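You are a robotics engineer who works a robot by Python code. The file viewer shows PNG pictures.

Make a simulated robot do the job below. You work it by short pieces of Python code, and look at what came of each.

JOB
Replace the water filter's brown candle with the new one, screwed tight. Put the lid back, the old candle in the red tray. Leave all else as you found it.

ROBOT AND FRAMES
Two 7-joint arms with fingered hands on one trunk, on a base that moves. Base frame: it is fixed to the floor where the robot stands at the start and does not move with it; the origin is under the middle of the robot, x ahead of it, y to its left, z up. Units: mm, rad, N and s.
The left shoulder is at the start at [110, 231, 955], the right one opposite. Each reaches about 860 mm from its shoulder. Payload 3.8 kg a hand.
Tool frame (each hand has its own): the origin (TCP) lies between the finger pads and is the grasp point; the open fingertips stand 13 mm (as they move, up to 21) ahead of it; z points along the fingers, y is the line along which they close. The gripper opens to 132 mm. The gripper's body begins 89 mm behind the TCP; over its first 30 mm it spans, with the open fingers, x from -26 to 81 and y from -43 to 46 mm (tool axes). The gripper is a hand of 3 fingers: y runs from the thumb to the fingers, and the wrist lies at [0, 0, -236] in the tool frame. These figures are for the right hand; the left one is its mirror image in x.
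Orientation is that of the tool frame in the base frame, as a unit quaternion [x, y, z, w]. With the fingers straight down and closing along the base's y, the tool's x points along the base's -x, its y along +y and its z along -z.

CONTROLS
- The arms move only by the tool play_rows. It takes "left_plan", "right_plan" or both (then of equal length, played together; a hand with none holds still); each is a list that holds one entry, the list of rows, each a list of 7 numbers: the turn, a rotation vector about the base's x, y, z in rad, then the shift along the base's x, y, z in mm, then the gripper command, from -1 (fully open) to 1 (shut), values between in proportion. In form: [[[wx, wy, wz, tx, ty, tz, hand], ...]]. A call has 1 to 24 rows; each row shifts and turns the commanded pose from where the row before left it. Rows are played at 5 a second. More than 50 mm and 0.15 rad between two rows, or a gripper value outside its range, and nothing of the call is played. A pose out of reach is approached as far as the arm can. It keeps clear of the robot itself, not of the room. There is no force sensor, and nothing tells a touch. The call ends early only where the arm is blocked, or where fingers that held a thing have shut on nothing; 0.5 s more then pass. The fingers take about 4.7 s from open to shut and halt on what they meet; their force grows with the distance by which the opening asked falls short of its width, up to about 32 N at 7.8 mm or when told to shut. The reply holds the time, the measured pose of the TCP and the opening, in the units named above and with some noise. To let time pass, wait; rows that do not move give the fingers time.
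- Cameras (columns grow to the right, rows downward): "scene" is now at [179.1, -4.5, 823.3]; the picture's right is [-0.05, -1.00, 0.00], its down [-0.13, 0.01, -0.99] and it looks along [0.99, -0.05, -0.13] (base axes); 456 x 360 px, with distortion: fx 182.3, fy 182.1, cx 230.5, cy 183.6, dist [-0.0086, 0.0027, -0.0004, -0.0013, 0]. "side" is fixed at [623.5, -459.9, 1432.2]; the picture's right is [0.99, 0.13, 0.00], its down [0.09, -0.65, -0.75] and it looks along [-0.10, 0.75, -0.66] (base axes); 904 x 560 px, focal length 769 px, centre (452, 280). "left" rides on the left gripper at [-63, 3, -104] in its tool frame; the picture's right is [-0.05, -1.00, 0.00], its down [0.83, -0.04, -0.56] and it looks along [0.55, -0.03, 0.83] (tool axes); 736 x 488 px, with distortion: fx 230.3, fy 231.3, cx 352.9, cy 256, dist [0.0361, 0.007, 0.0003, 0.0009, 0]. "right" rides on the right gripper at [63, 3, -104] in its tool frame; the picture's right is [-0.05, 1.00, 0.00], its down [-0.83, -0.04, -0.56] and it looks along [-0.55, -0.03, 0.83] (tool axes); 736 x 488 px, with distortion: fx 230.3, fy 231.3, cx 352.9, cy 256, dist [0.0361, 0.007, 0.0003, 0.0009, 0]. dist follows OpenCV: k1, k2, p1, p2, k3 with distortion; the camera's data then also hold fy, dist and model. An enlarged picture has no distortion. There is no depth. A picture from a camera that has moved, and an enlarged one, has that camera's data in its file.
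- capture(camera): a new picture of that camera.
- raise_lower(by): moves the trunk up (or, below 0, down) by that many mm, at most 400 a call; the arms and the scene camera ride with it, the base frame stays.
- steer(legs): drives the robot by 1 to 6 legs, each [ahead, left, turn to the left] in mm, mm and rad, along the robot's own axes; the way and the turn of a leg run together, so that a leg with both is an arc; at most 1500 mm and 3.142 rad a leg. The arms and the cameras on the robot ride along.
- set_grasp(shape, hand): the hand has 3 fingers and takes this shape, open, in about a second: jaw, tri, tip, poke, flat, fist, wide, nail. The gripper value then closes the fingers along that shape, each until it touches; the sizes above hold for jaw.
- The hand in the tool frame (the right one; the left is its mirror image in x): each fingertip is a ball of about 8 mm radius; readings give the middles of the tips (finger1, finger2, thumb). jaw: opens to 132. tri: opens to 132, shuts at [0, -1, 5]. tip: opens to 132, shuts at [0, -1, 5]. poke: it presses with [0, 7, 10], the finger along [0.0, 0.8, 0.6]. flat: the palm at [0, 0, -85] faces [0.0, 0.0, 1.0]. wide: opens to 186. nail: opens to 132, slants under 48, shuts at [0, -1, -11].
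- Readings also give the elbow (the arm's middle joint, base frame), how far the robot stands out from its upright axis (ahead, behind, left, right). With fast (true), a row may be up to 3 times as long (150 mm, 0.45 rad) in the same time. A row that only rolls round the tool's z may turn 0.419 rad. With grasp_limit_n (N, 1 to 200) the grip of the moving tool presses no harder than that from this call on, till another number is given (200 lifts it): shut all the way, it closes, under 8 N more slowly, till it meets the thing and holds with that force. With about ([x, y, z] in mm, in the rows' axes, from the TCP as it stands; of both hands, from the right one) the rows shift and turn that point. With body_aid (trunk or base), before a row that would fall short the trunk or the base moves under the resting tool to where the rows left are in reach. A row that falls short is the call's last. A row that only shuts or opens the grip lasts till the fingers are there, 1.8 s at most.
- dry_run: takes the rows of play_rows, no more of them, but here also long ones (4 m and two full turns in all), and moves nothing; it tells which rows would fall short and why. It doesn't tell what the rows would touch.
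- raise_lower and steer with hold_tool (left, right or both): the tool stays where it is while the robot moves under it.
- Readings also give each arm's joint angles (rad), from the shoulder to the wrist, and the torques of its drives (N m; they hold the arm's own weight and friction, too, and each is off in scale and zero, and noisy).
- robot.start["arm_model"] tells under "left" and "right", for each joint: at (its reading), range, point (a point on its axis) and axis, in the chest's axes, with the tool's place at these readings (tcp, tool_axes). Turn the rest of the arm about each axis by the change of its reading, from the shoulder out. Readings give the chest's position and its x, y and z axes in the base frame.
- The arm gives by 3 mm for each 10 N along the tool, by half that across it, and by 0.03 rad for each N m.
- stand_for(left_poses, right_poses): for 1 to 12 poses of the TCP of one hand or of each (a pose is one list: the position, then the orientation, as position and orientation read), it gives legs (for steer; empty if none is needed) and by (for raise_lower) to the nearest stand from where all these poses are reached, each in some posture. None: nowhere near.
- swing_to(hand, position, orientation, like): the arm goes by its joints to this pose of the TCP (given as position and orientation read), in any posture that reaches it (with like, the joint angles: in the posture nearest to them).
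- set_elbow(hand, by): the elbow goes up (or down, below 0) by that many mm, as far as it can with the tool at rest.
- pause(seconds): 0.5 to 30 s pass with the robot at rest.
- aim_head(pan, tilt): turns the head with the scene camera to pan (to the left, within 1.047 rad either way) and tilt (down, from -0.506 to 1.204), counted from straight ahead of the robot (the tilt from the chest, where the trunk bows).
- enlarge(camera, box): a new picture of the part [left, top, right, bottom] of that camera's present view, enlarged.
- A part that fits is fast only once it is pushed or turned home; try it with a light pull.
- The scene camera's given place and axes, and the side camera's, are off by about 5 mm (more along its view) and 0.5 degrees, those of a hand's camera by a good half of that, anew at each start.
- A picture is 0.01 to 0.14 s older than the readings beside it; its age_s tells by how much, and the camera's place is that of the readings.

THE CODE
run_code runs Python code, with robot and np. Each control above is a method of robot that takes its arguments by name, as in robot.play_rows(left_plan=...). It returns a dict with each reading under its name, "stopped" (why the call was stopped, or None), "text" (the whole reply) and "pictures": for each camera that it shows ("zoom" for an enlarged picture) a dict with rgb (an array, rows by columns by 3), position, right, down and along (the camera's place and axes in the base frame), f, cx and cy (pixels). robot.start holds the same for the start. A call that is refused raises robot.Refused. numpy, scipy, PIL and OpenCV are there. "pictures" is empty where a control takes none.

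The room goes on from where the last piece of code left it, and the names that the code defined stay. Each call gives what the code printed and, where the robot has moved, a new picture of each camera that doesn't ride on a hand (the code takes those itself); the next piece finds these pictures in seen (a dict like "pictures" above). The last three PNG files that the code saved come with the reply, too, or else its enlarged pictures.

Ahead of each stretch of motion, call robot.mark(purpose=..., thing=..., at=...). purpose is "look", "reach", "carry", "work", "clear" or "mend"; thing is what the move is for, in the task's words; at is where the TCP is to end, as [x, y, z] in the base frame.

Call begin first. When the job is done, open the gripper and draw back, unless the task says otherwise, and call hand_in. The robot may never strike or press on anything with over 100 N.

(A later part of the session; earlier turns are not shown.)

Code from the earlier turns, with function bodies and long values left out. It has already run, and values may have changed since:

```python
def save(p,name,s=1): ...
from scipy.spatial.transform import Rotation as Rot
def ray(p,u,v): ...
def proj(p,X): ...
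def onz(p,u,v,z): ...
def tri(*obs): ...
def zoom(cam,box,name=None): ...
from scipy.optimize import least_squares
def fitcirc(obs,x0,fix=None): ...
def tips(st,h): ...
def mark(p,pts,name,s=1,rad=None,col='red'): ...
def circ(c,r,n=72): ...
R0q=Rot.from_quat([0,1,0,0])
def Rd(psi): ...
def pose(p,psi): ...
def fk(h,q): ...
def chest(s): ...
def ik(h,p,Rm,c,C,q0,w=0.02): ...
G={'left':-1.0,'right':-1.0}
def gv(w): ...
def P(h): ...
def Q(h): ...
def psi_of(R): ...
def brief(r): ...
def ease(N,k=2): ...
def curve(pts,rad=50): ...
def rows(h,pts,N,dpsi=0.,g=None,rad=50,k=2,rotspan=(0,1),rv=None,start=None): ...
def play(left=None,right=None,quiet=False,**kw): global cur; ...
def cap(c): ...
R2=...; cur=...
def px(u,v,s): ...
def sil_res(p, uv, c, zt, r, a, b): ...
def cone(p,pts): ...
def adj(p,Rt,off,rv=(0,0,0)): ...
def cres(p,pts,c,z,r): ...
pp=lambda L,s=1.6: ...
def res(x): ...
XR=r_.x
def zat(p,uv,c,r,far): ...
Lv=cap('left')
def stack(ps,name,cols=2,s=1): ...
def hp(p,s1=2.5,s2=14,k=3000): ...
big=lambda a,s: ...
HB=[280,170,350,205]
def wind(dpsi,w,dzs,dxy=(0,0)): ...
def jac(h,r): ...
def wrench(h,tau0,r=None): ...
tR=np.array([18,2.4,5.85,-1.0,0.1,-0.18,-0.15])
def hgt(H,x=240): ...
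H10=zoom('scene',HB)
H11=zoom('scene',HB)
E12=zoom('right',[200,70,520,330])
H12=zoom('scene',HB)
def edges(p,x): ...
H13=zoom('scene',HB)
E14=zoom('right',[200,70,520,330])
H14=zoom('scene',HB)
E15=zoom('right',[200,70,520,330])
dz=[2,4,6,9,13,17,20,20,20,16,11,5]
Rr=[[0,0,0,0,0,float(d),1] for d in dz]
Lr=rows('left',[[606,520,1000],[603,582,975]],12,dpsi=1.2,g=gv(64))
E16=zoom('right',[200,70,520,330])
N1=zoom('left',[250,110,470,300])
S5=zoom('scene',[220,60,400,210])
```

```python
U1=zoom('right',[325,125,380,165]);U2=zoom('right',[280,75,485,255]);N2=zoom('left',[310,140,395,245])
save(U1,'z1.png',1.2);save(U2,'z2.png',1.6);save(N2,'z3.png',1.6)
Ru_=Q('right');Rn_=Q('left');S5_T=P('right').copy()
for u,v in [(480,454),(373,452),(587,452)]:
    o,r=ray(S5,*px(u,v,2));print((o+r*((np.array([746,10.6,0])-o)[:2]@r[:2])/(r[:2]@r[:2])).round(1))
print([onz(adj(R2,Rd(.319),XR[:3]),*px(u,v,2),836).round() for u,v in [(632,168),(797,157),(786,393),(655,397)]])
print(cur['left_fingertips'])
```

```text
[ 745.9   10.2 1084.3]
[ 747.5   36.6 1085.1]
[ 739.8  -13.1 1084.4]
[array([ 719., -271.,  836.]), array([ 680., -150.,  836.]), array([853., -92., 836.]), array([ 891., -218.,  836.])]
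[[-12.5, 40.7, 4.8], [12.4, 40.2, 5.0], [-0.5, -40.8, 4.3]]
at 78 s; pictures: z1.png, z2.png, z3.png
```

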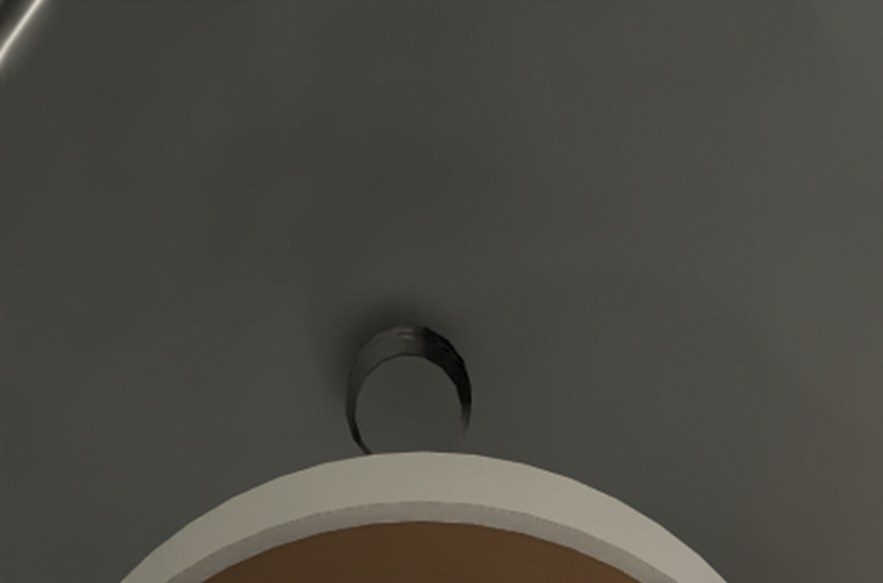

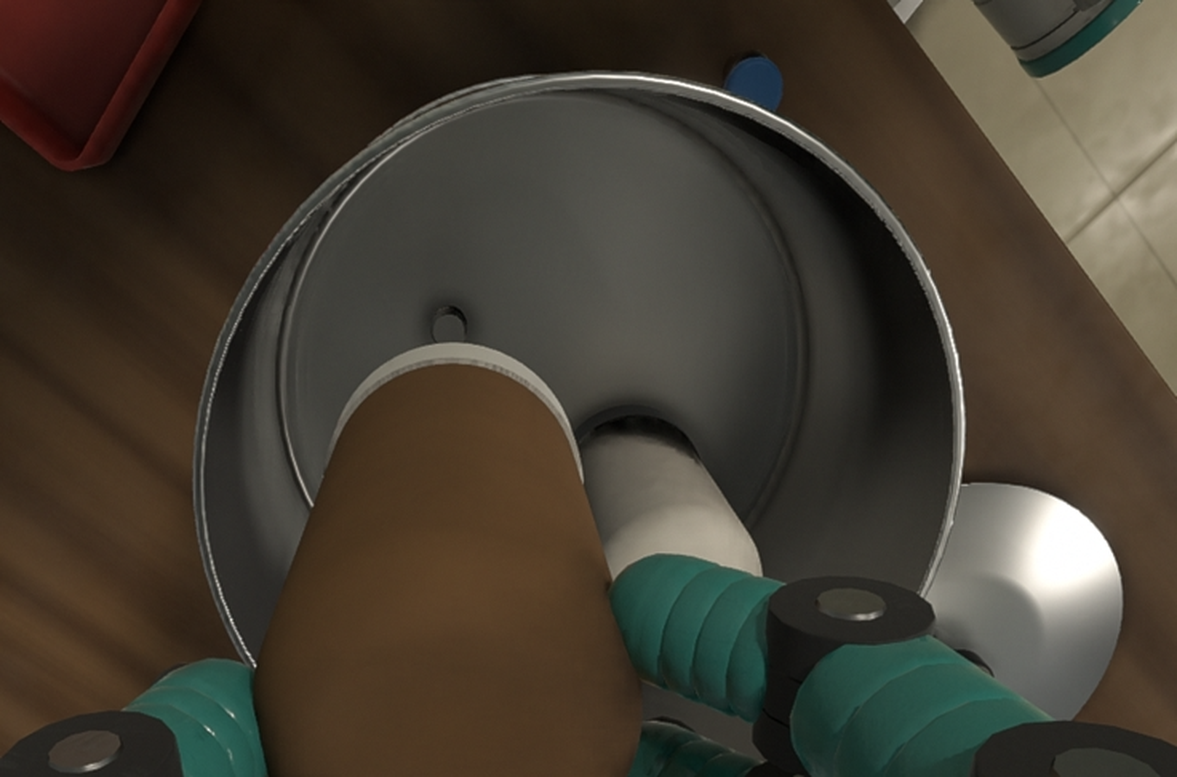

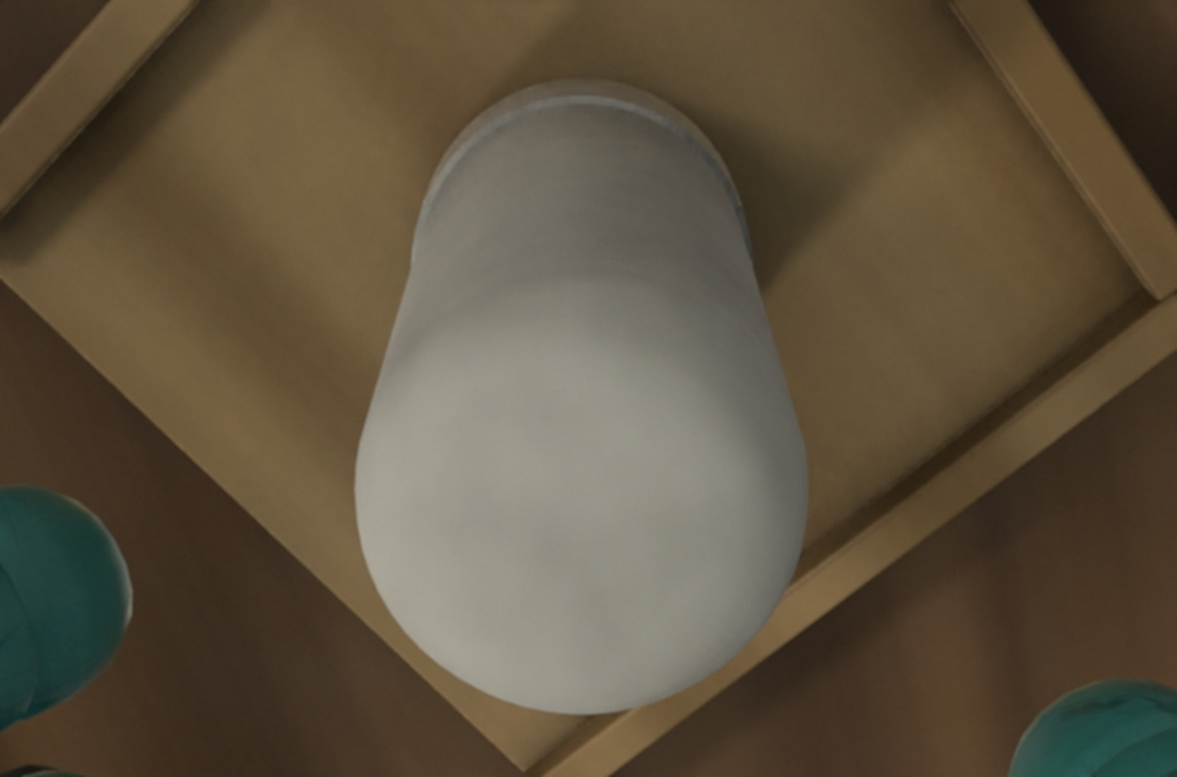

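```python
T0=N1['position']-Rn_.apply([-63,3,-104]);print(T0)
for nm,pq,k in (('f1',[(192,275),(181,253),(157,244),(186,298),(190,264),(170,247)],0),('f2',[(199,372),(190,350),(166,339),(191,394),(179,343)],1),('th',[(494,343),(504,322),(534,310),(500,368),(518,313)],2)):
    d,al=cone(N1,pq);X=T0+Rn_.apply(cur['left_fingertips'][k]);L=np.linalg.norm(X-N1['position'])
    print(nm,cur['left_fingertips'][k],Rn_.inv().apply(N1['position']+d*L-T0).round(1),(L*np.sin(al)).round(2))
ntop=pp([(355,490),(807,495),(585,715),(400,630),(760,634),(480,695),(690,693),(365,560),(798,560)])
nbase=pp([(582,78),(480,112),(684,113),(530,87),(635,88)])
nring=pp([(582,94),(412,250),(751,245),(445,160),(718,158)])
for dzb in (108,110,113):
  r_=least_squares(lambda x:[sil_res(N2,q,x[:2],x[2],x[3],10.5,10.5) for q in ntop]+cres(N2,nbase,x[:2],x[2]-dzb,x[3]+1)+cres(N2,nring,x[:2],x[2]-dzb+14,x[3]+1),[603,582,915,24]);print(dzb,r_.x.round(1),r_.fun.round(1))
for z in (905,910,915,920):
  r_=least_squares(lambda x:[sil_res(N2,q,x[:2],z,x[2],10.5,10.5) for q in ntop],[603,582,24]);print(z,r_.x.round(1))
print(tri((N1,338,359),(Lv,*px(283,186,1.5))),tri((N1,116,152),(Lv,*px(104,260,1.5))))
u1=adj(U1,Ru_,XR[:3],XR[3:6]/1000)
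for z in (931,937,943):print(z,onz(u1,*px(409,408,1.2),z).round(1),onz(u1,*px(409,386,1.2),z).round(1),np.linalg.norm(onz(u1,*px(346,400,1.2),z)-onz(u1,*px(471,400,1.2),z)))
u2=adj(U2,Ru_,XR[:3],XR[3:6]/1000)
print(fitcirc([(u2,pp([(600,70),(967,430),(193,490),(250,272),(860,168),(935,597),(240,660),(400,122),(750,100)]))],[732,48,1052,92],{2:1052.6}))
```

```text
[602.4688235  580.73449292 972.86265889]
f1 [-12.5, 40.7, 4.8] [-10.9  38.2   4.9] 6.39
f2 [12.4, 40.2, 5.0] [12.2 40.   5.2] 7.36
th [-0.5, -40.8, 4.3] [  0.8 -38.7   4.4] 7.84
108 [601.5 574.1 917.2  23.6] [-0.3 -0.1 -0.2 -0.   0.1  0.1  0.3 -0.2 -0.  -0.2  0.2 -0.1 -0.2 -0.4
  0.2  0.1 -0.2  0.5  0.4]
110 [601.5 572.7 913.8  24.1] [-0.3 -0.1 -0.2 -0.   0.1  0.1  0.3 -0.3 -0.  -0.2  0.2 -0.1 -0.2 -0.3
  0.2  0.2 -0.2  0.5  0.4]
113 [601.5 570.5 908.5  24.9] [-0.3 -0.2 -0.2 -0.   0.1  0.1  0.3 -0.3 -0.1 -0.2  0.2 -0.  -0.2 -0.3
  0.1  0.2 -0.1  0.5  0.4]
905 [601.6 568.7  25.1]
910 [601.6 570.8  24.4]
915 [601.6 572.9  23.8]
920 [601.6 575.   23.1]
(array([596.81202522, 472.07257481, 808.82449539]), [0.26712620062174897, 0.2671262006217076]) (array([503.49318231, 579.51655713, 815.05577442]), [0.5084060307525262, 0.5084060307526279])
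931 [746.7  11.5 931. ] [745.6   9.8 931. ] 12.164200357969861
937 [746.   10.6 937. ] [745.   9. 937.] 11.962913001099711
943 [745.4   9.7 943. ] [744.4   8.1 943. ] 11.76162564422955
(array([ 732.1263444 ,   48.47273466, 1052.60000104,   92.79848858]), array([-0. , -0.8, -0.4, -0. ,  0.2,  0.9, -0.1,  0.8, -0.5,  0. ]))
at 78 s; pictures: none, as the robot has not moved
```

```python
robot.mark(purpose='carry',thing='brown candle',at=[786,-183,912])
Rr=rows('right',[[786,-183,1192],[786,-183,912]],19,rad=55,k=3)
Lr=rows('left',[[602,573.3,935],[602,573.3,909]],9,g=gv(52),dpsi=0.2)
Lr=Lr+[[0,0,0,0,0,0,gv(52)]]*10
print(robot.dry_run(left_plan=[Lr],right_plan=[Rr])['text'])
play(left=Lr,right=Rr)
tR2=np.array(cur['right_joint torques'])
R5=cap('right');N3=zoom('left',[280,150,430,290]);save(N3,'z1.png',1.6);save(R5,'r.png',1.3)
```

```text
every row is in reach
left fingertips at the last pose, as now bent (base frame): [[560.0, 579.0, 904.0], [564.0, 555.0, 904.0], [642.0, 579.0, 905.0]]
right fingertips at the last pose, as now bent (base frame): [[753.0, -180.0, 907.0], [766.0, -160.0, 907.0], [809.0, -197.0, 908.0]]
stopped None t 82.6
left [602.5, 573.1, 908.2] psi 1.719 z [ 0.003  0.    -1.   ] w 51.4 q [1.759, 1.536, -1.866, 1.573, -1.281, 1.162, 0.127] tau [10.86, 3.01, 5.73, -2.27, 0.03, 0.06, 0.03]
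right [785.6, -183.8, 910.4] psi 1.068 z [-0.003 -0.002 -1.   ] w 39.4 q [1.536, 1.511, -1.463, 2.053, 1.635, -1.283, -1.454] tau [14.55, 5.45, 6.4, 0.45, 0.12, -0.21, -0.11]
at 83 s; pictures: scene, side, z1.png, r.png
```

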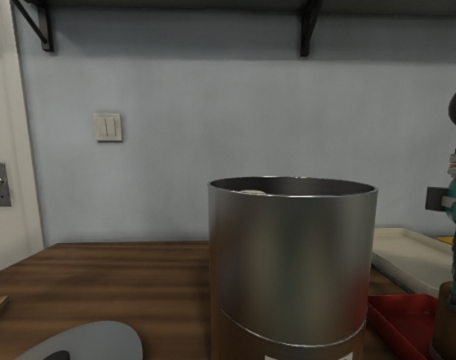

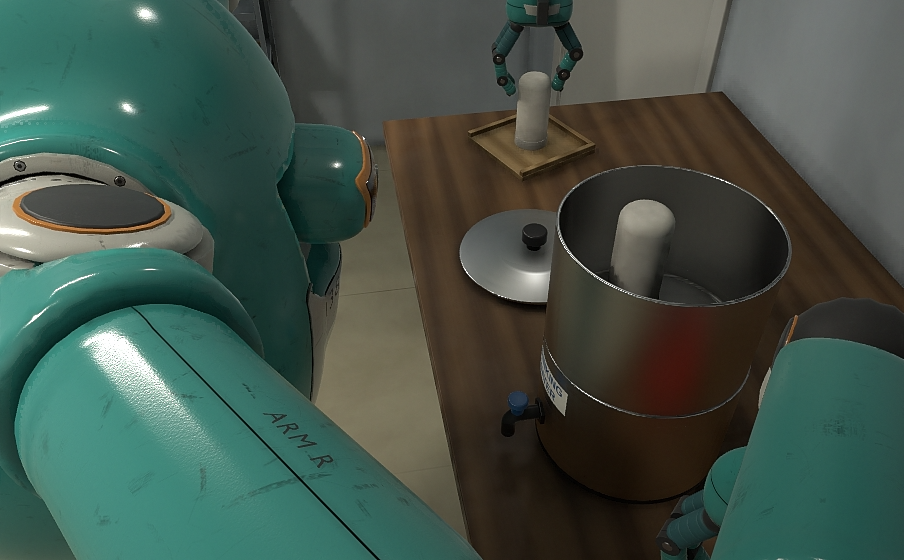

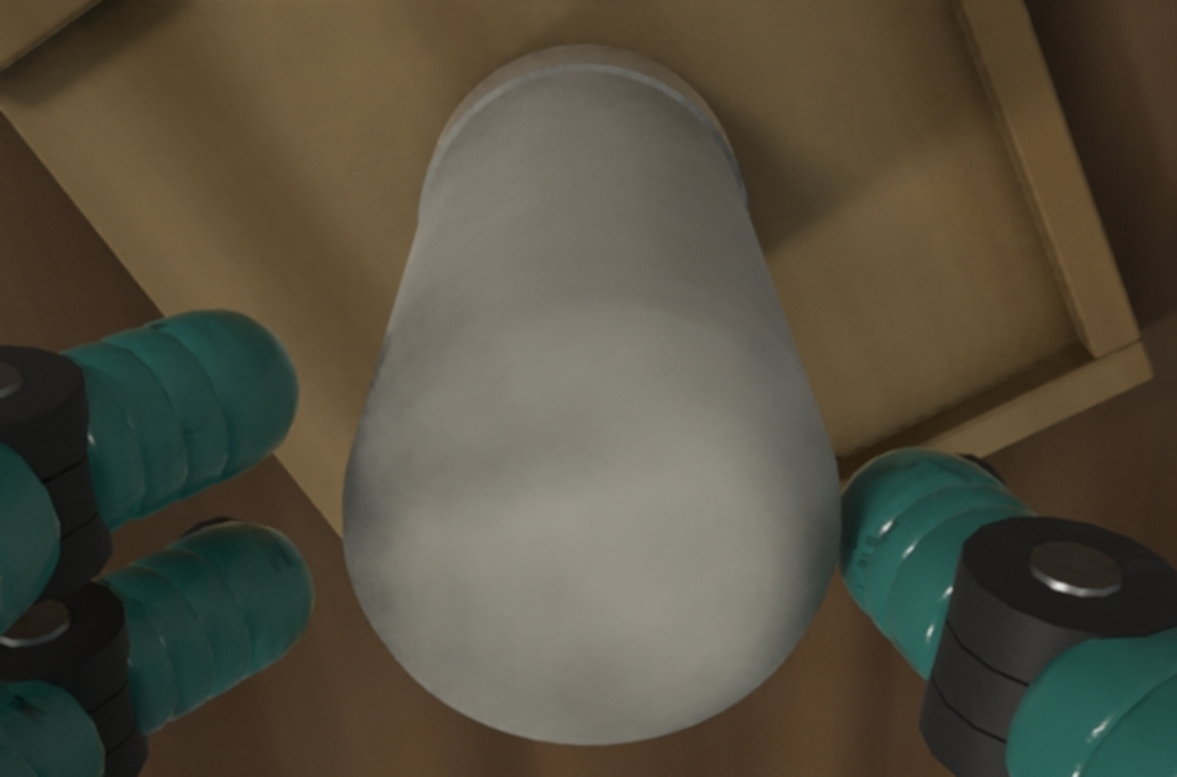

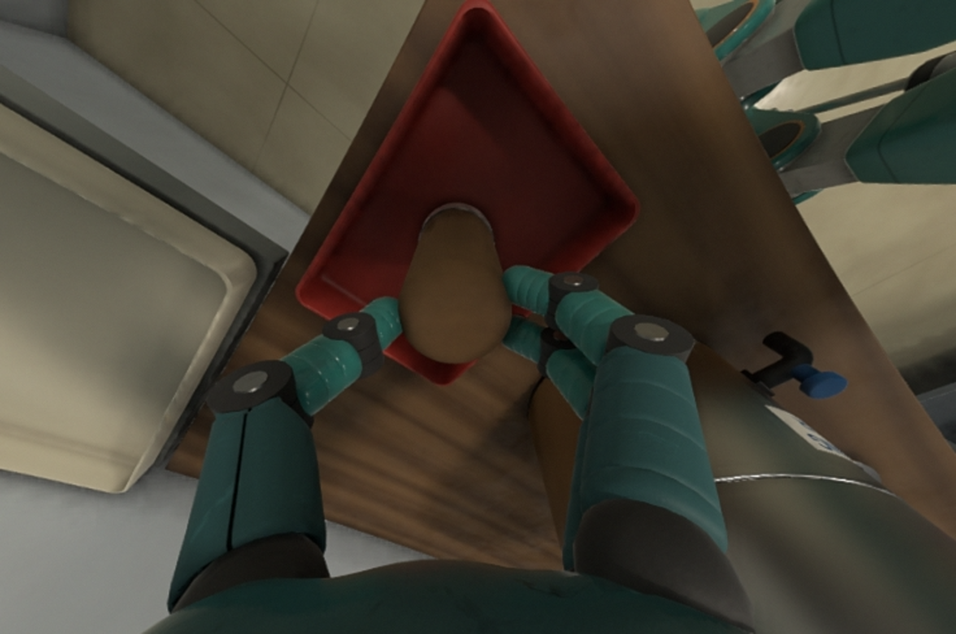

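```python
Rn3=Q('left')
def toolcam(p,h):
    q=dict(p);sx=-1 if h=='left' else 1
    q['position']=CAMT[h][0]
    for k,v in zip(('right','down','along'),CAMT[h][1]): q[k]=v
    return q
# camera in a level tool-fixed frame (psi=0 axes, origin at TCP)
CAMT={}
for h in ('left','right'):
    p=robot.start['pictures'][h];Rt=R0q*Rot.from_quat(robot.start[h+'_orientation']).inv()
    CAMT[h]=(R0q.apply([-63 if h=='left' else 63,3,-104]),[Rt.apply(p[k]) for k in ('right','down','along')])
n3=toolcam(N3,'left')
t3=pp([(342,510),(841,515),(592,745),(392,655),(790,660),(480,724),(705,724),(352,585),(830,590)])
b3=pp([(585,43),(490,73),(680,75),(540,50),(630,51)]);g3=pp([(585,63),(420,205),(747,200),(455,122),(716,122)])
r_=least_squares(lambda x:[sil_res(n3,q,x[:2],x[2],x[3],10.5,10.5) for q in t3]+cres(n3,b3,x[:2],x[2]-x[4],x[3]+1)+cres(n3,g3,x[:2],x[2]-x[4]+14,x[3]+1)+[10*(x[3]-23.9)],[0,0,7,24,110]);print(r_.x.round(1),r_.fun.round(1))
Zs=zoom('side',[480,20,600,160]);save(Zs,'z2.png')
robot.mark(purpose='carry',thing='brown candle',at=[786,-183,906])
play(right=[[0,0,0,0,0,d,1] for d in (-2,-1.5,-1)]);print(wrench('right',tR2))
```

```text
[ -1.2  -2.    8.   23.9 109.8] [-0.1 -0.2 -0.2 -0.2  0.2  0.1  0.2 -0.1  0.  -0.1  0.1  0.  -0.1 -0.2
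 -0.   0.1 -0.2  0.3  0.4 -0. ]
stopped None t 83.3
left [602.5, 573.1, 908.0] psi 1.719 z [ 0.001  0.002 -1.   ] w 51.4 q [1.759, 1.536, -1.866, 1.573, -1.281, 1.162, 0.127] tau [11.15, 3.41, 5.75, -2.03, 0.03, 0.07, 0.03]
right [785.8, -183.6, 908.1] psi 1.068 z [-0.003 -0.002 -1.   ] w 39.4 q [1.529, 1.506, -1.464, 2.053, 1.628, -1.278, -1.449] tau [14.41, 4.69, 6.4, 0.18, 0.07, -0.2, -0.11]
[ 0.42  0.09 -0.59 -0.  ]
at 83 s; pictures: scene, side, z2.png
```

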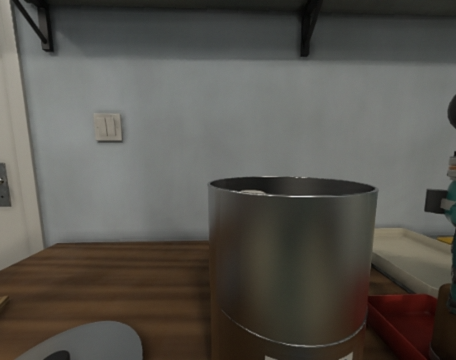

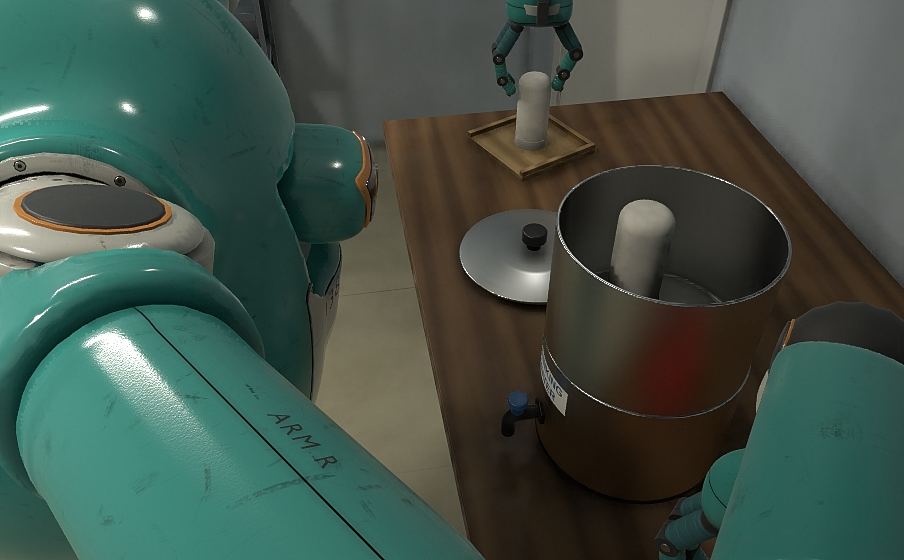

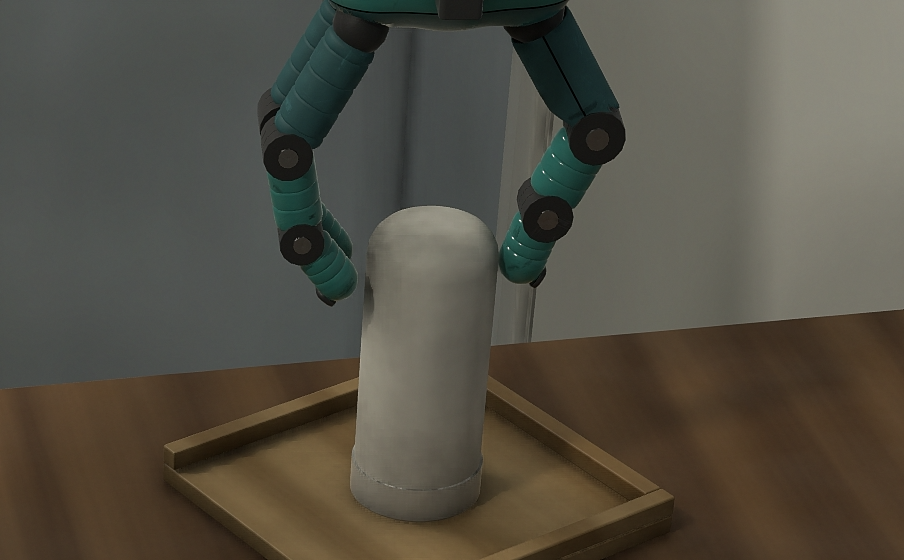

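```python
robot.mark(purpose='carry',thing='brown candle',at=[786,-183,904])
play(right=[[0,0,0,0,0,d,1] for d in (-2,-1.5,-1)],left=[[0,0,0,.9,.1,0,G['left']]]*3);w=wrench('right',tR2);print(w)
N4=zoom('left',[280,150,430,290]);R6=zoom('right',[200,70,520,330]);stack([N4,R6],'z1.png')
```

```text
stopped None t 84.1
left [603.1, 573.8, 908.8] psi 1.719 z [ 0.002 -0.001 -1.   ] w 51.4 q [1.758, 1.532, -1.864, 1.567, -1.279, 1.162, 0.126] tau [10.71, 3.12, 5.78, -2.27, 0.01, 0.02, 0.05]
right [784.2, -183.6, 905.8] psi 1.068 z [-0.003 -0.002 -1.   ] w 39.4 q [1.524, 1.506, -1.464, 2.054, 1.621, -1.272, -1.447] tau [12.22, 4.06, 5.4, 0.1, -0.16, -0.06, -0.07]
[ 1.43  0.4  -5.66 -0.04]
at 84 s; pictures: scene, side, z1.png
```

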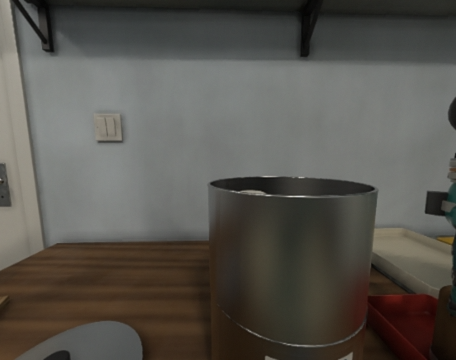

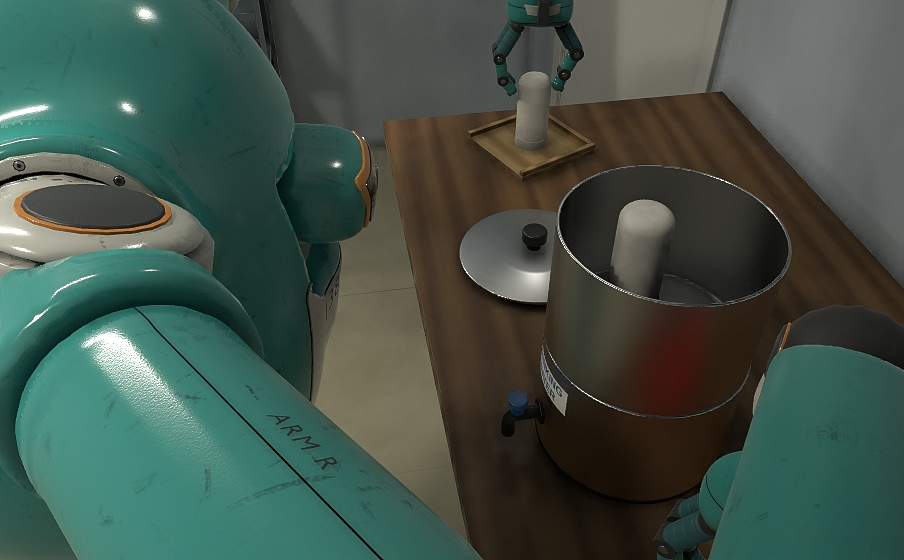

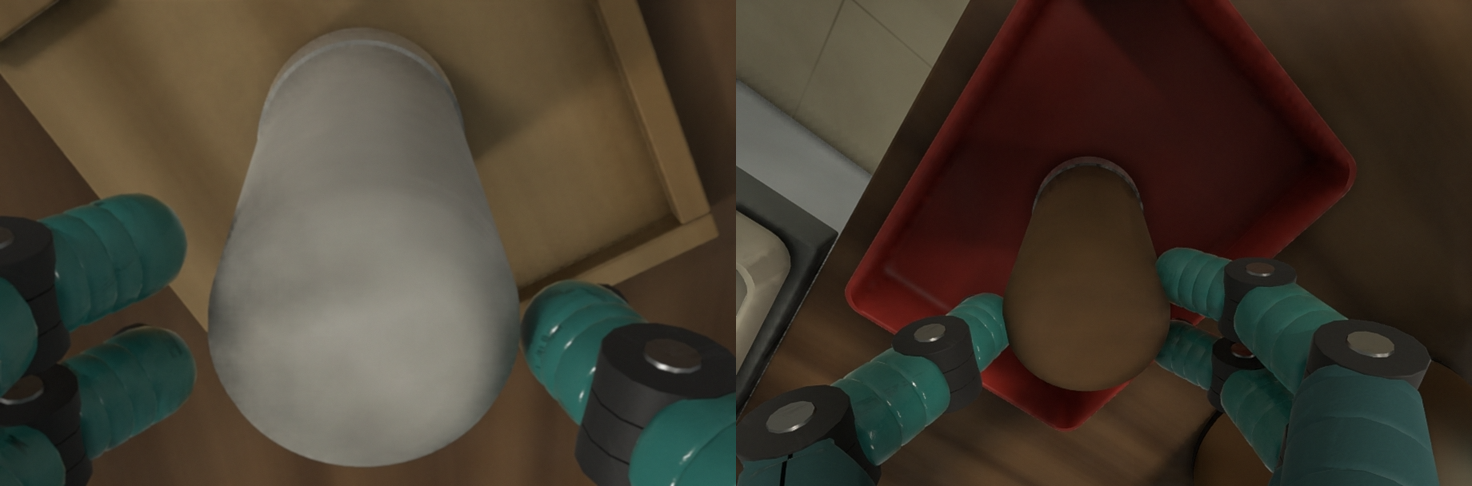

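```python
robot.mark(purpose='clear',thing='brown candle',at=[785,-183,905])
play(right=[[0,0,0,0,0,0,gv(66)]])
N5=zoom('left',[280,150,430,290]);R7=zoom('right',[200,70,520,330]);stack([N5,R7],'z1.png')
```

```text
stopped None t 85.3
left [603.3, 573.9, 909.0] psi 1.719 z [ 0.003  0.    -1.   ] w 51.4 q [1.759, 1.532, -1.864, 1.567, -1.279, 1.162, 0.127] tau [11.1, 3.59, 5.66, -2.2, 0.05, 0.01, 0.02]
right [784.5, -182.8, 904.0] psi 1.068 z [-0.003 -0.002 -1.   ] w 65.3 q [1.52, 1.506, -1.466, 2.054, 1.62, -1.271, -1.445] tau [13.73, 4.28, 5.71, 0.59, 0.12, -0.26, -0.13]
at 85 s; pictures: scene, side, z1.png
```

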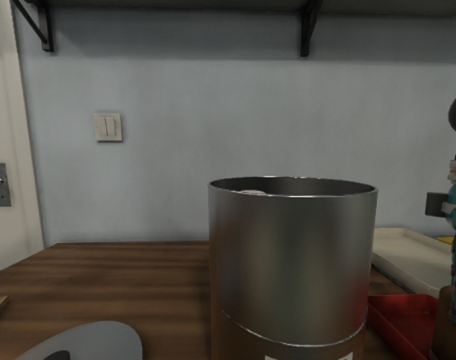

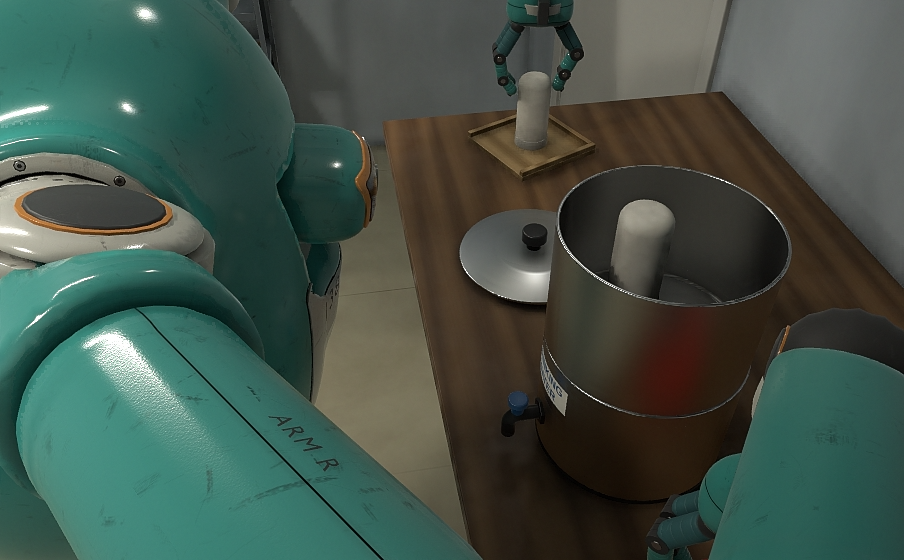

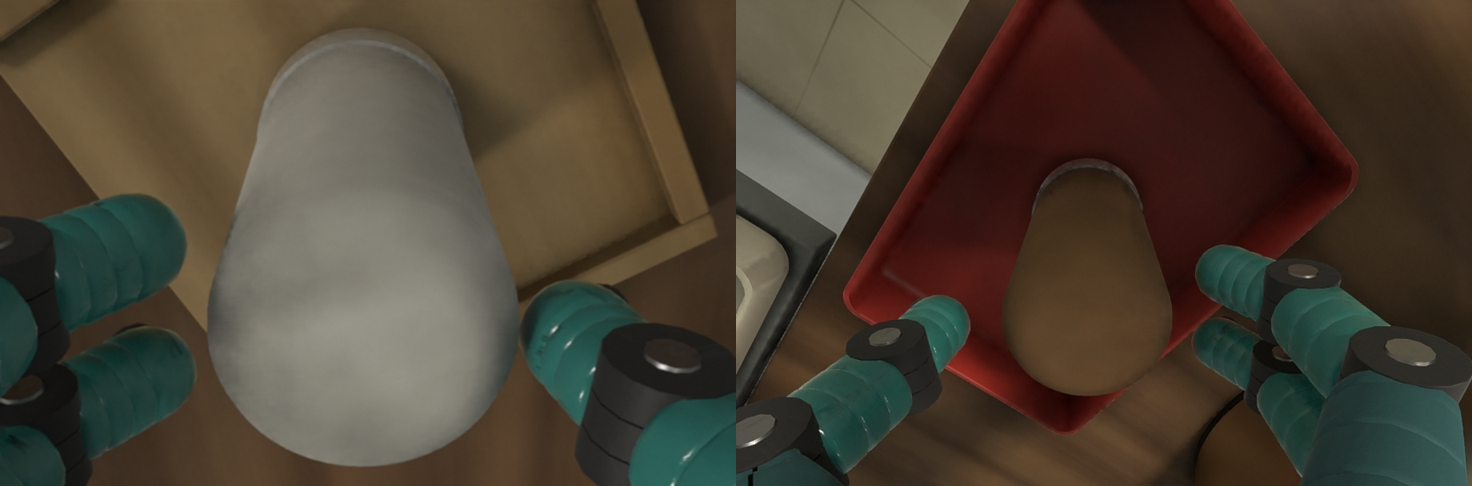

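```python
robot.mark(purpose='clear',thing='brown candle',at=[770,-215,985])
play(right=rows('right',[[785,-183,950],[770,-215,985]],7),left=[[0,0,0,.65,.1,0,G['left']]]*3+[[0,0,0,0,0,0,G['left']]]*4)
N6=zoom('left',[280,150,430,290]);tL0=np.array(cur['left_joint torques'])
robot.mark(purpose='reach',thing='new candle',at=[605,574,909])
play(left=[[0,0,0,0,0,0,1]],grasp_limit_n=200);print(cur['left_fingertips'],wrench('left',tL0))
N7=zoom('left',[280,150,430,290]);stack([N6,N7],'z1.png')
Zs=zoom('side',[480,20,600,160]);save(Zs,'z2.png')
```

```text
stopped None t 87.1
left [606.0, 574.1, 909.1] psi 1.719 z [ 0.001  0.002 -1.   ] w 51.4 q [1.759, 1.525, -1.862, 1.559, -1.276, 1.166, 0.126] tau [11.43, 3.7, 5.63, -2.04, 0.01, 0.04, 0.04]
right [770.7, -215.4, 983.5] psi 1.068 z [-0.003  0.001 -1.   ] w 66.0 q [1.611, 1.682, -1.365, 2.119, 1.778, -1.421, -1.538] tau [11.68, 3.45, 5.68, -0.2, 0.14, -0.33, -0.15]
stopped None t 88.4
left [605.9, 574.2, 908.6] psi 1.719 z [ 0.001  0.002 -1.   ] w 40.3 q [1.758, 1.524, -1.862, 1.559, -1.278, 1.166, 0.126] tau [11.75, 3.12, 6.31, -2.4, 0.01, -0.03, 0.02]
right [771.0, -215.2, 983.4] psi 1.068 z [-0.003 -0.002 -1.   ] w 66.0 q [1.611, 1.682, -1.365, 2.117, 1.777, -1.421, -1.538] tau [11.33, 3.98, 5.72, -0.18, 0.11, -0.26, -0.14]
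[[-11.5, 29.3, 4.8], [11.6, 28.0, 5.3], [-0.3, -28.1, 4.3]] [ 0.5   0.11  1.34 -0.02]
at 88 s; pictures: scene, side, z1.png, z2.png
```

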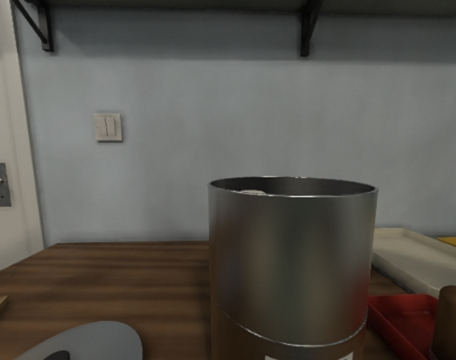

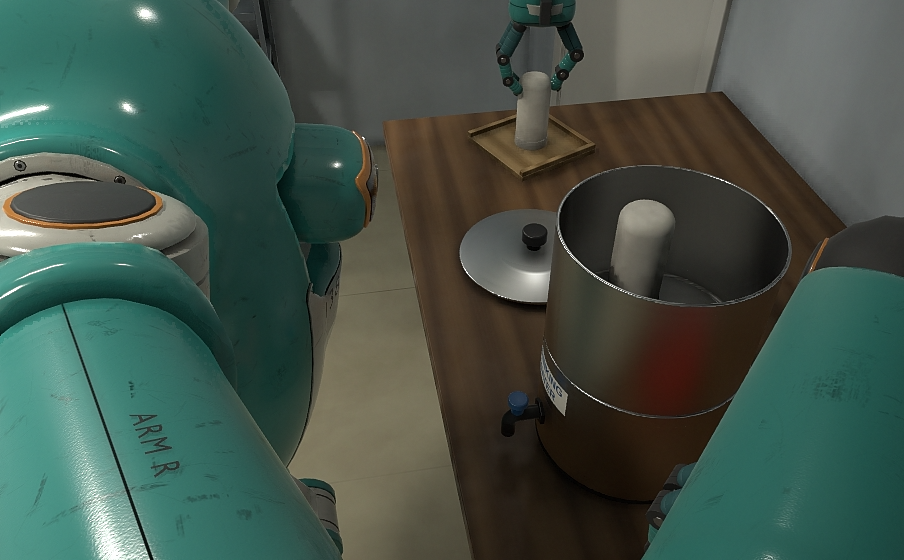

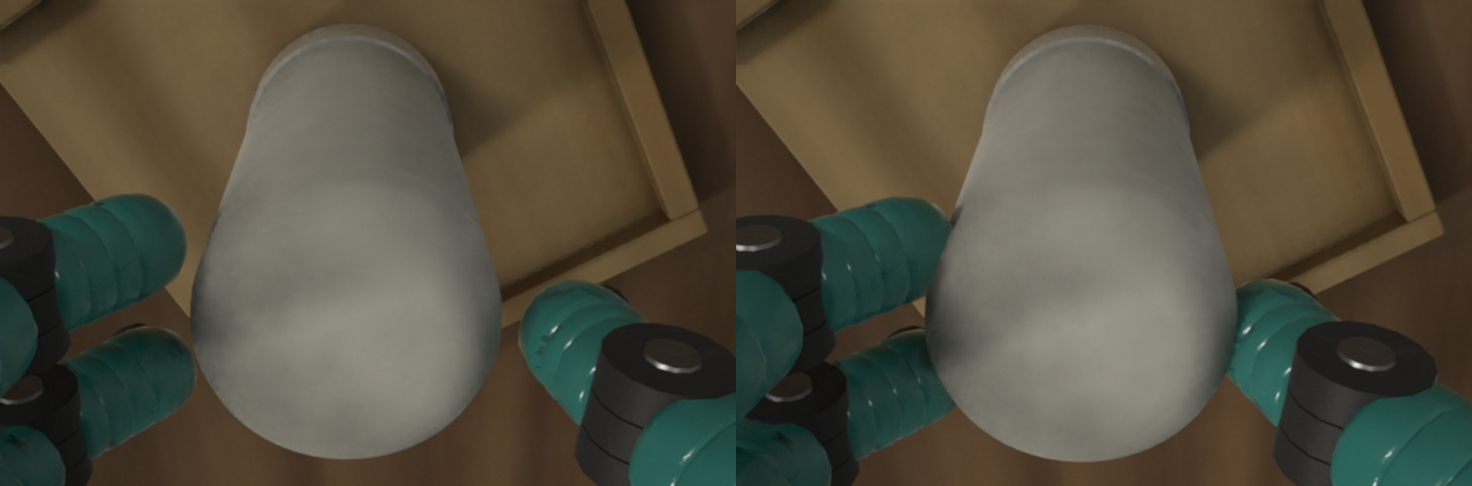

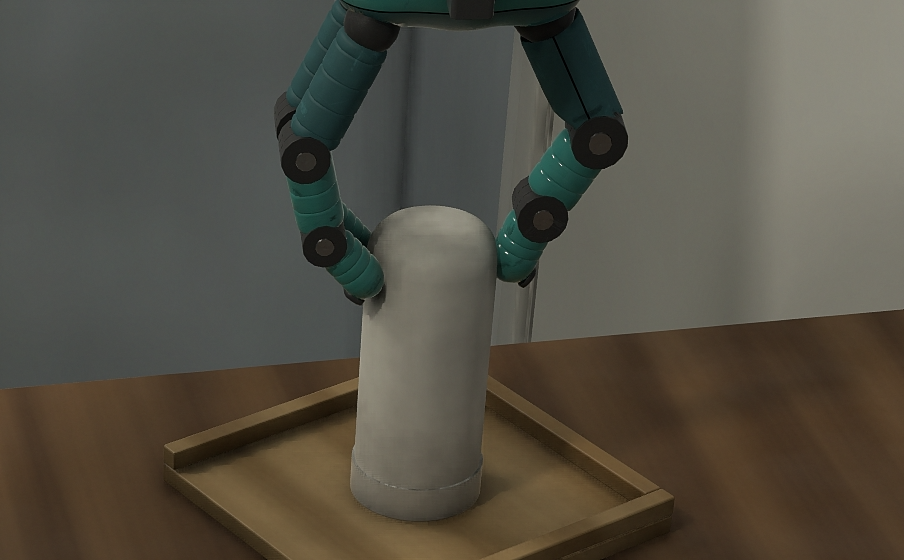

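```python
robot.mark(purpose='carry',thing='new candle',at=[746,10,1182])
Lr=rows('left',[[606,574,1010],[665,330,1188],[746,10,1182]],24,dpsi=2.09-psi_of(Q('left')),rad=70,k=4,rotspan=(.1,1))
print(robot.dry_run(left_plan=[Lr])['text'])
play(left=Lr)
N8=zoom('left',[280,150,430,290]);V1=zoom('left',[240,55,460,290]);save(V1,'z1.png',1.6)
S6=zoom('scene',[220,60,400,210]);stack([S5,S6],'z2.png',s=1.6);stack([N7,N8],'z3.png')
Rv_=Q('left')
```

```text
every row is in reach
left fingertips at the last pose, as now bent (base frame): [[715.0, 5.0, 1177.0], [728.0, -15.0, 1177.0], [771.0, 23.0, 1178.0]]
stopped None t 93.6
left [745.3, 6.8, 1182.2] psi 2.085 z [-0.001 -0.002 -1.   ] w 40.4 q [2.442, 0.328, -1.576, 1.005, -0.866, 1.651, 1.367] tau [15.15, 8.74, 4.41, -4.08, -0.02, 0.08, -0.01]
right [771.0, -215.4, 983.2] psi 1.068 z [-0.003 -0.002 -1.   ] w 66.0 q [1.611, 1.681, -1.365, 2.117, 1.777, -1.421, -1.538] tau [10.83, 4.07, 5.81, -0.19, 0.15, -0.19, -0.16]
at 94 s; pictures: scene, side, z1.png, z2.png, z3.png
```

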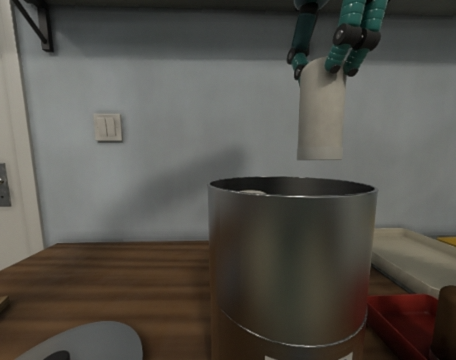

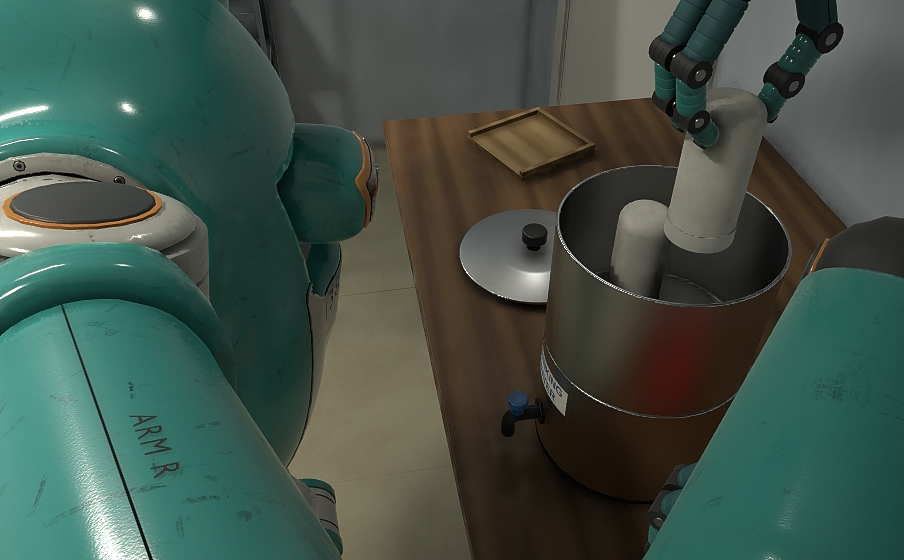

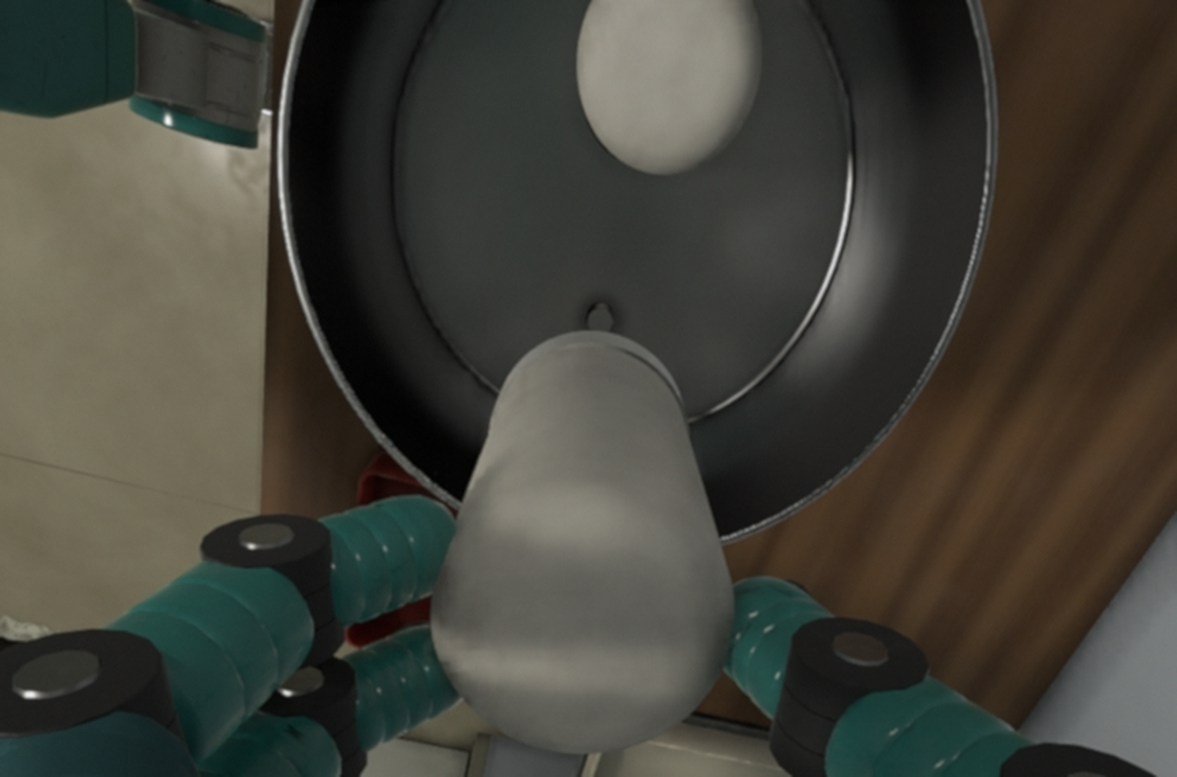

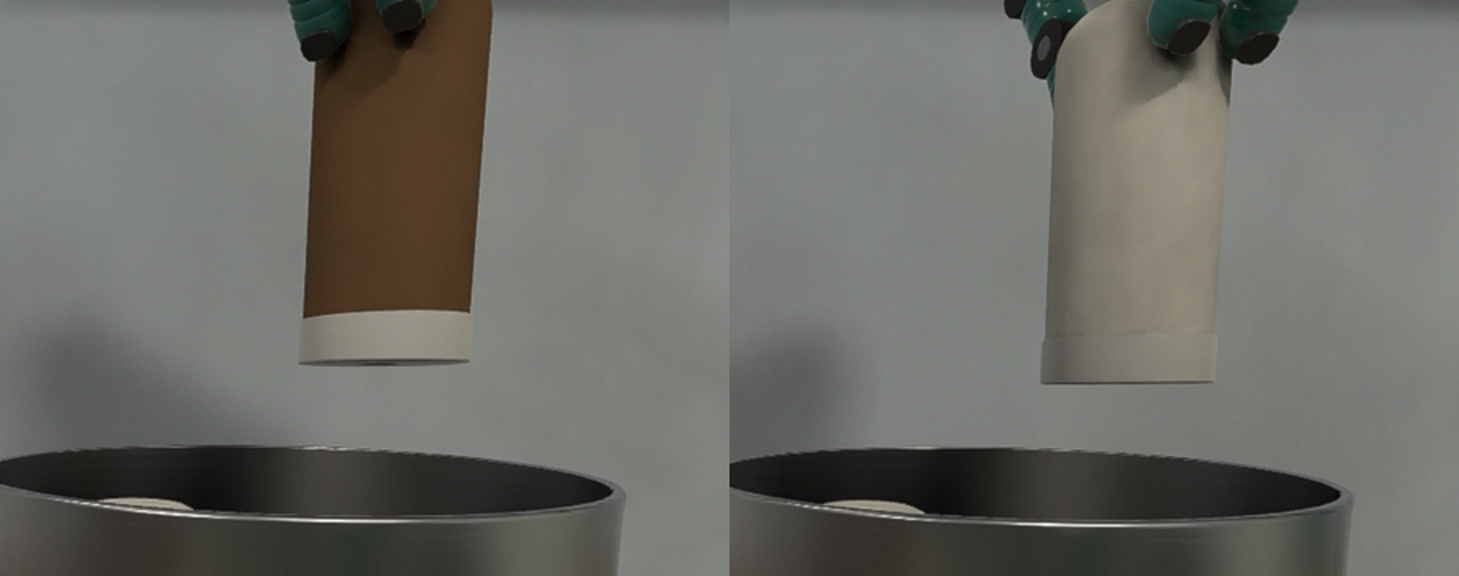

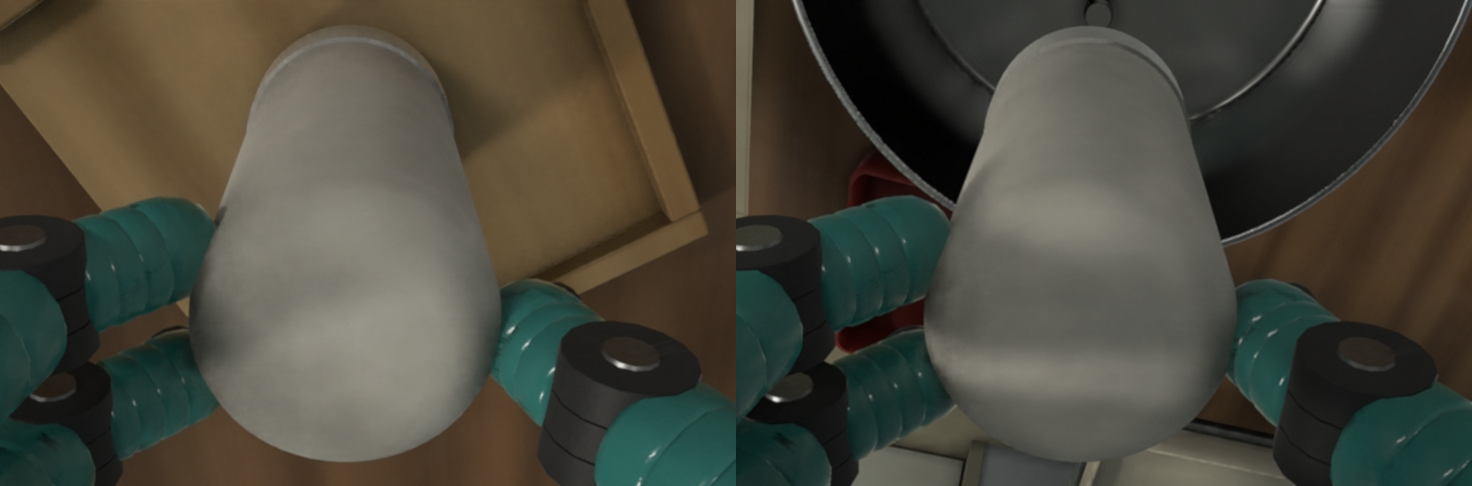

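```python
V2=zoom('left',[320,135,385,195]);save(V2,'z1.png',1.6)
V3=zoom('left',[260,10,450,205]);save(V3,'z2.png',1.6)
```

```text
at 94 s; pictures: z1.png, z2.png
```

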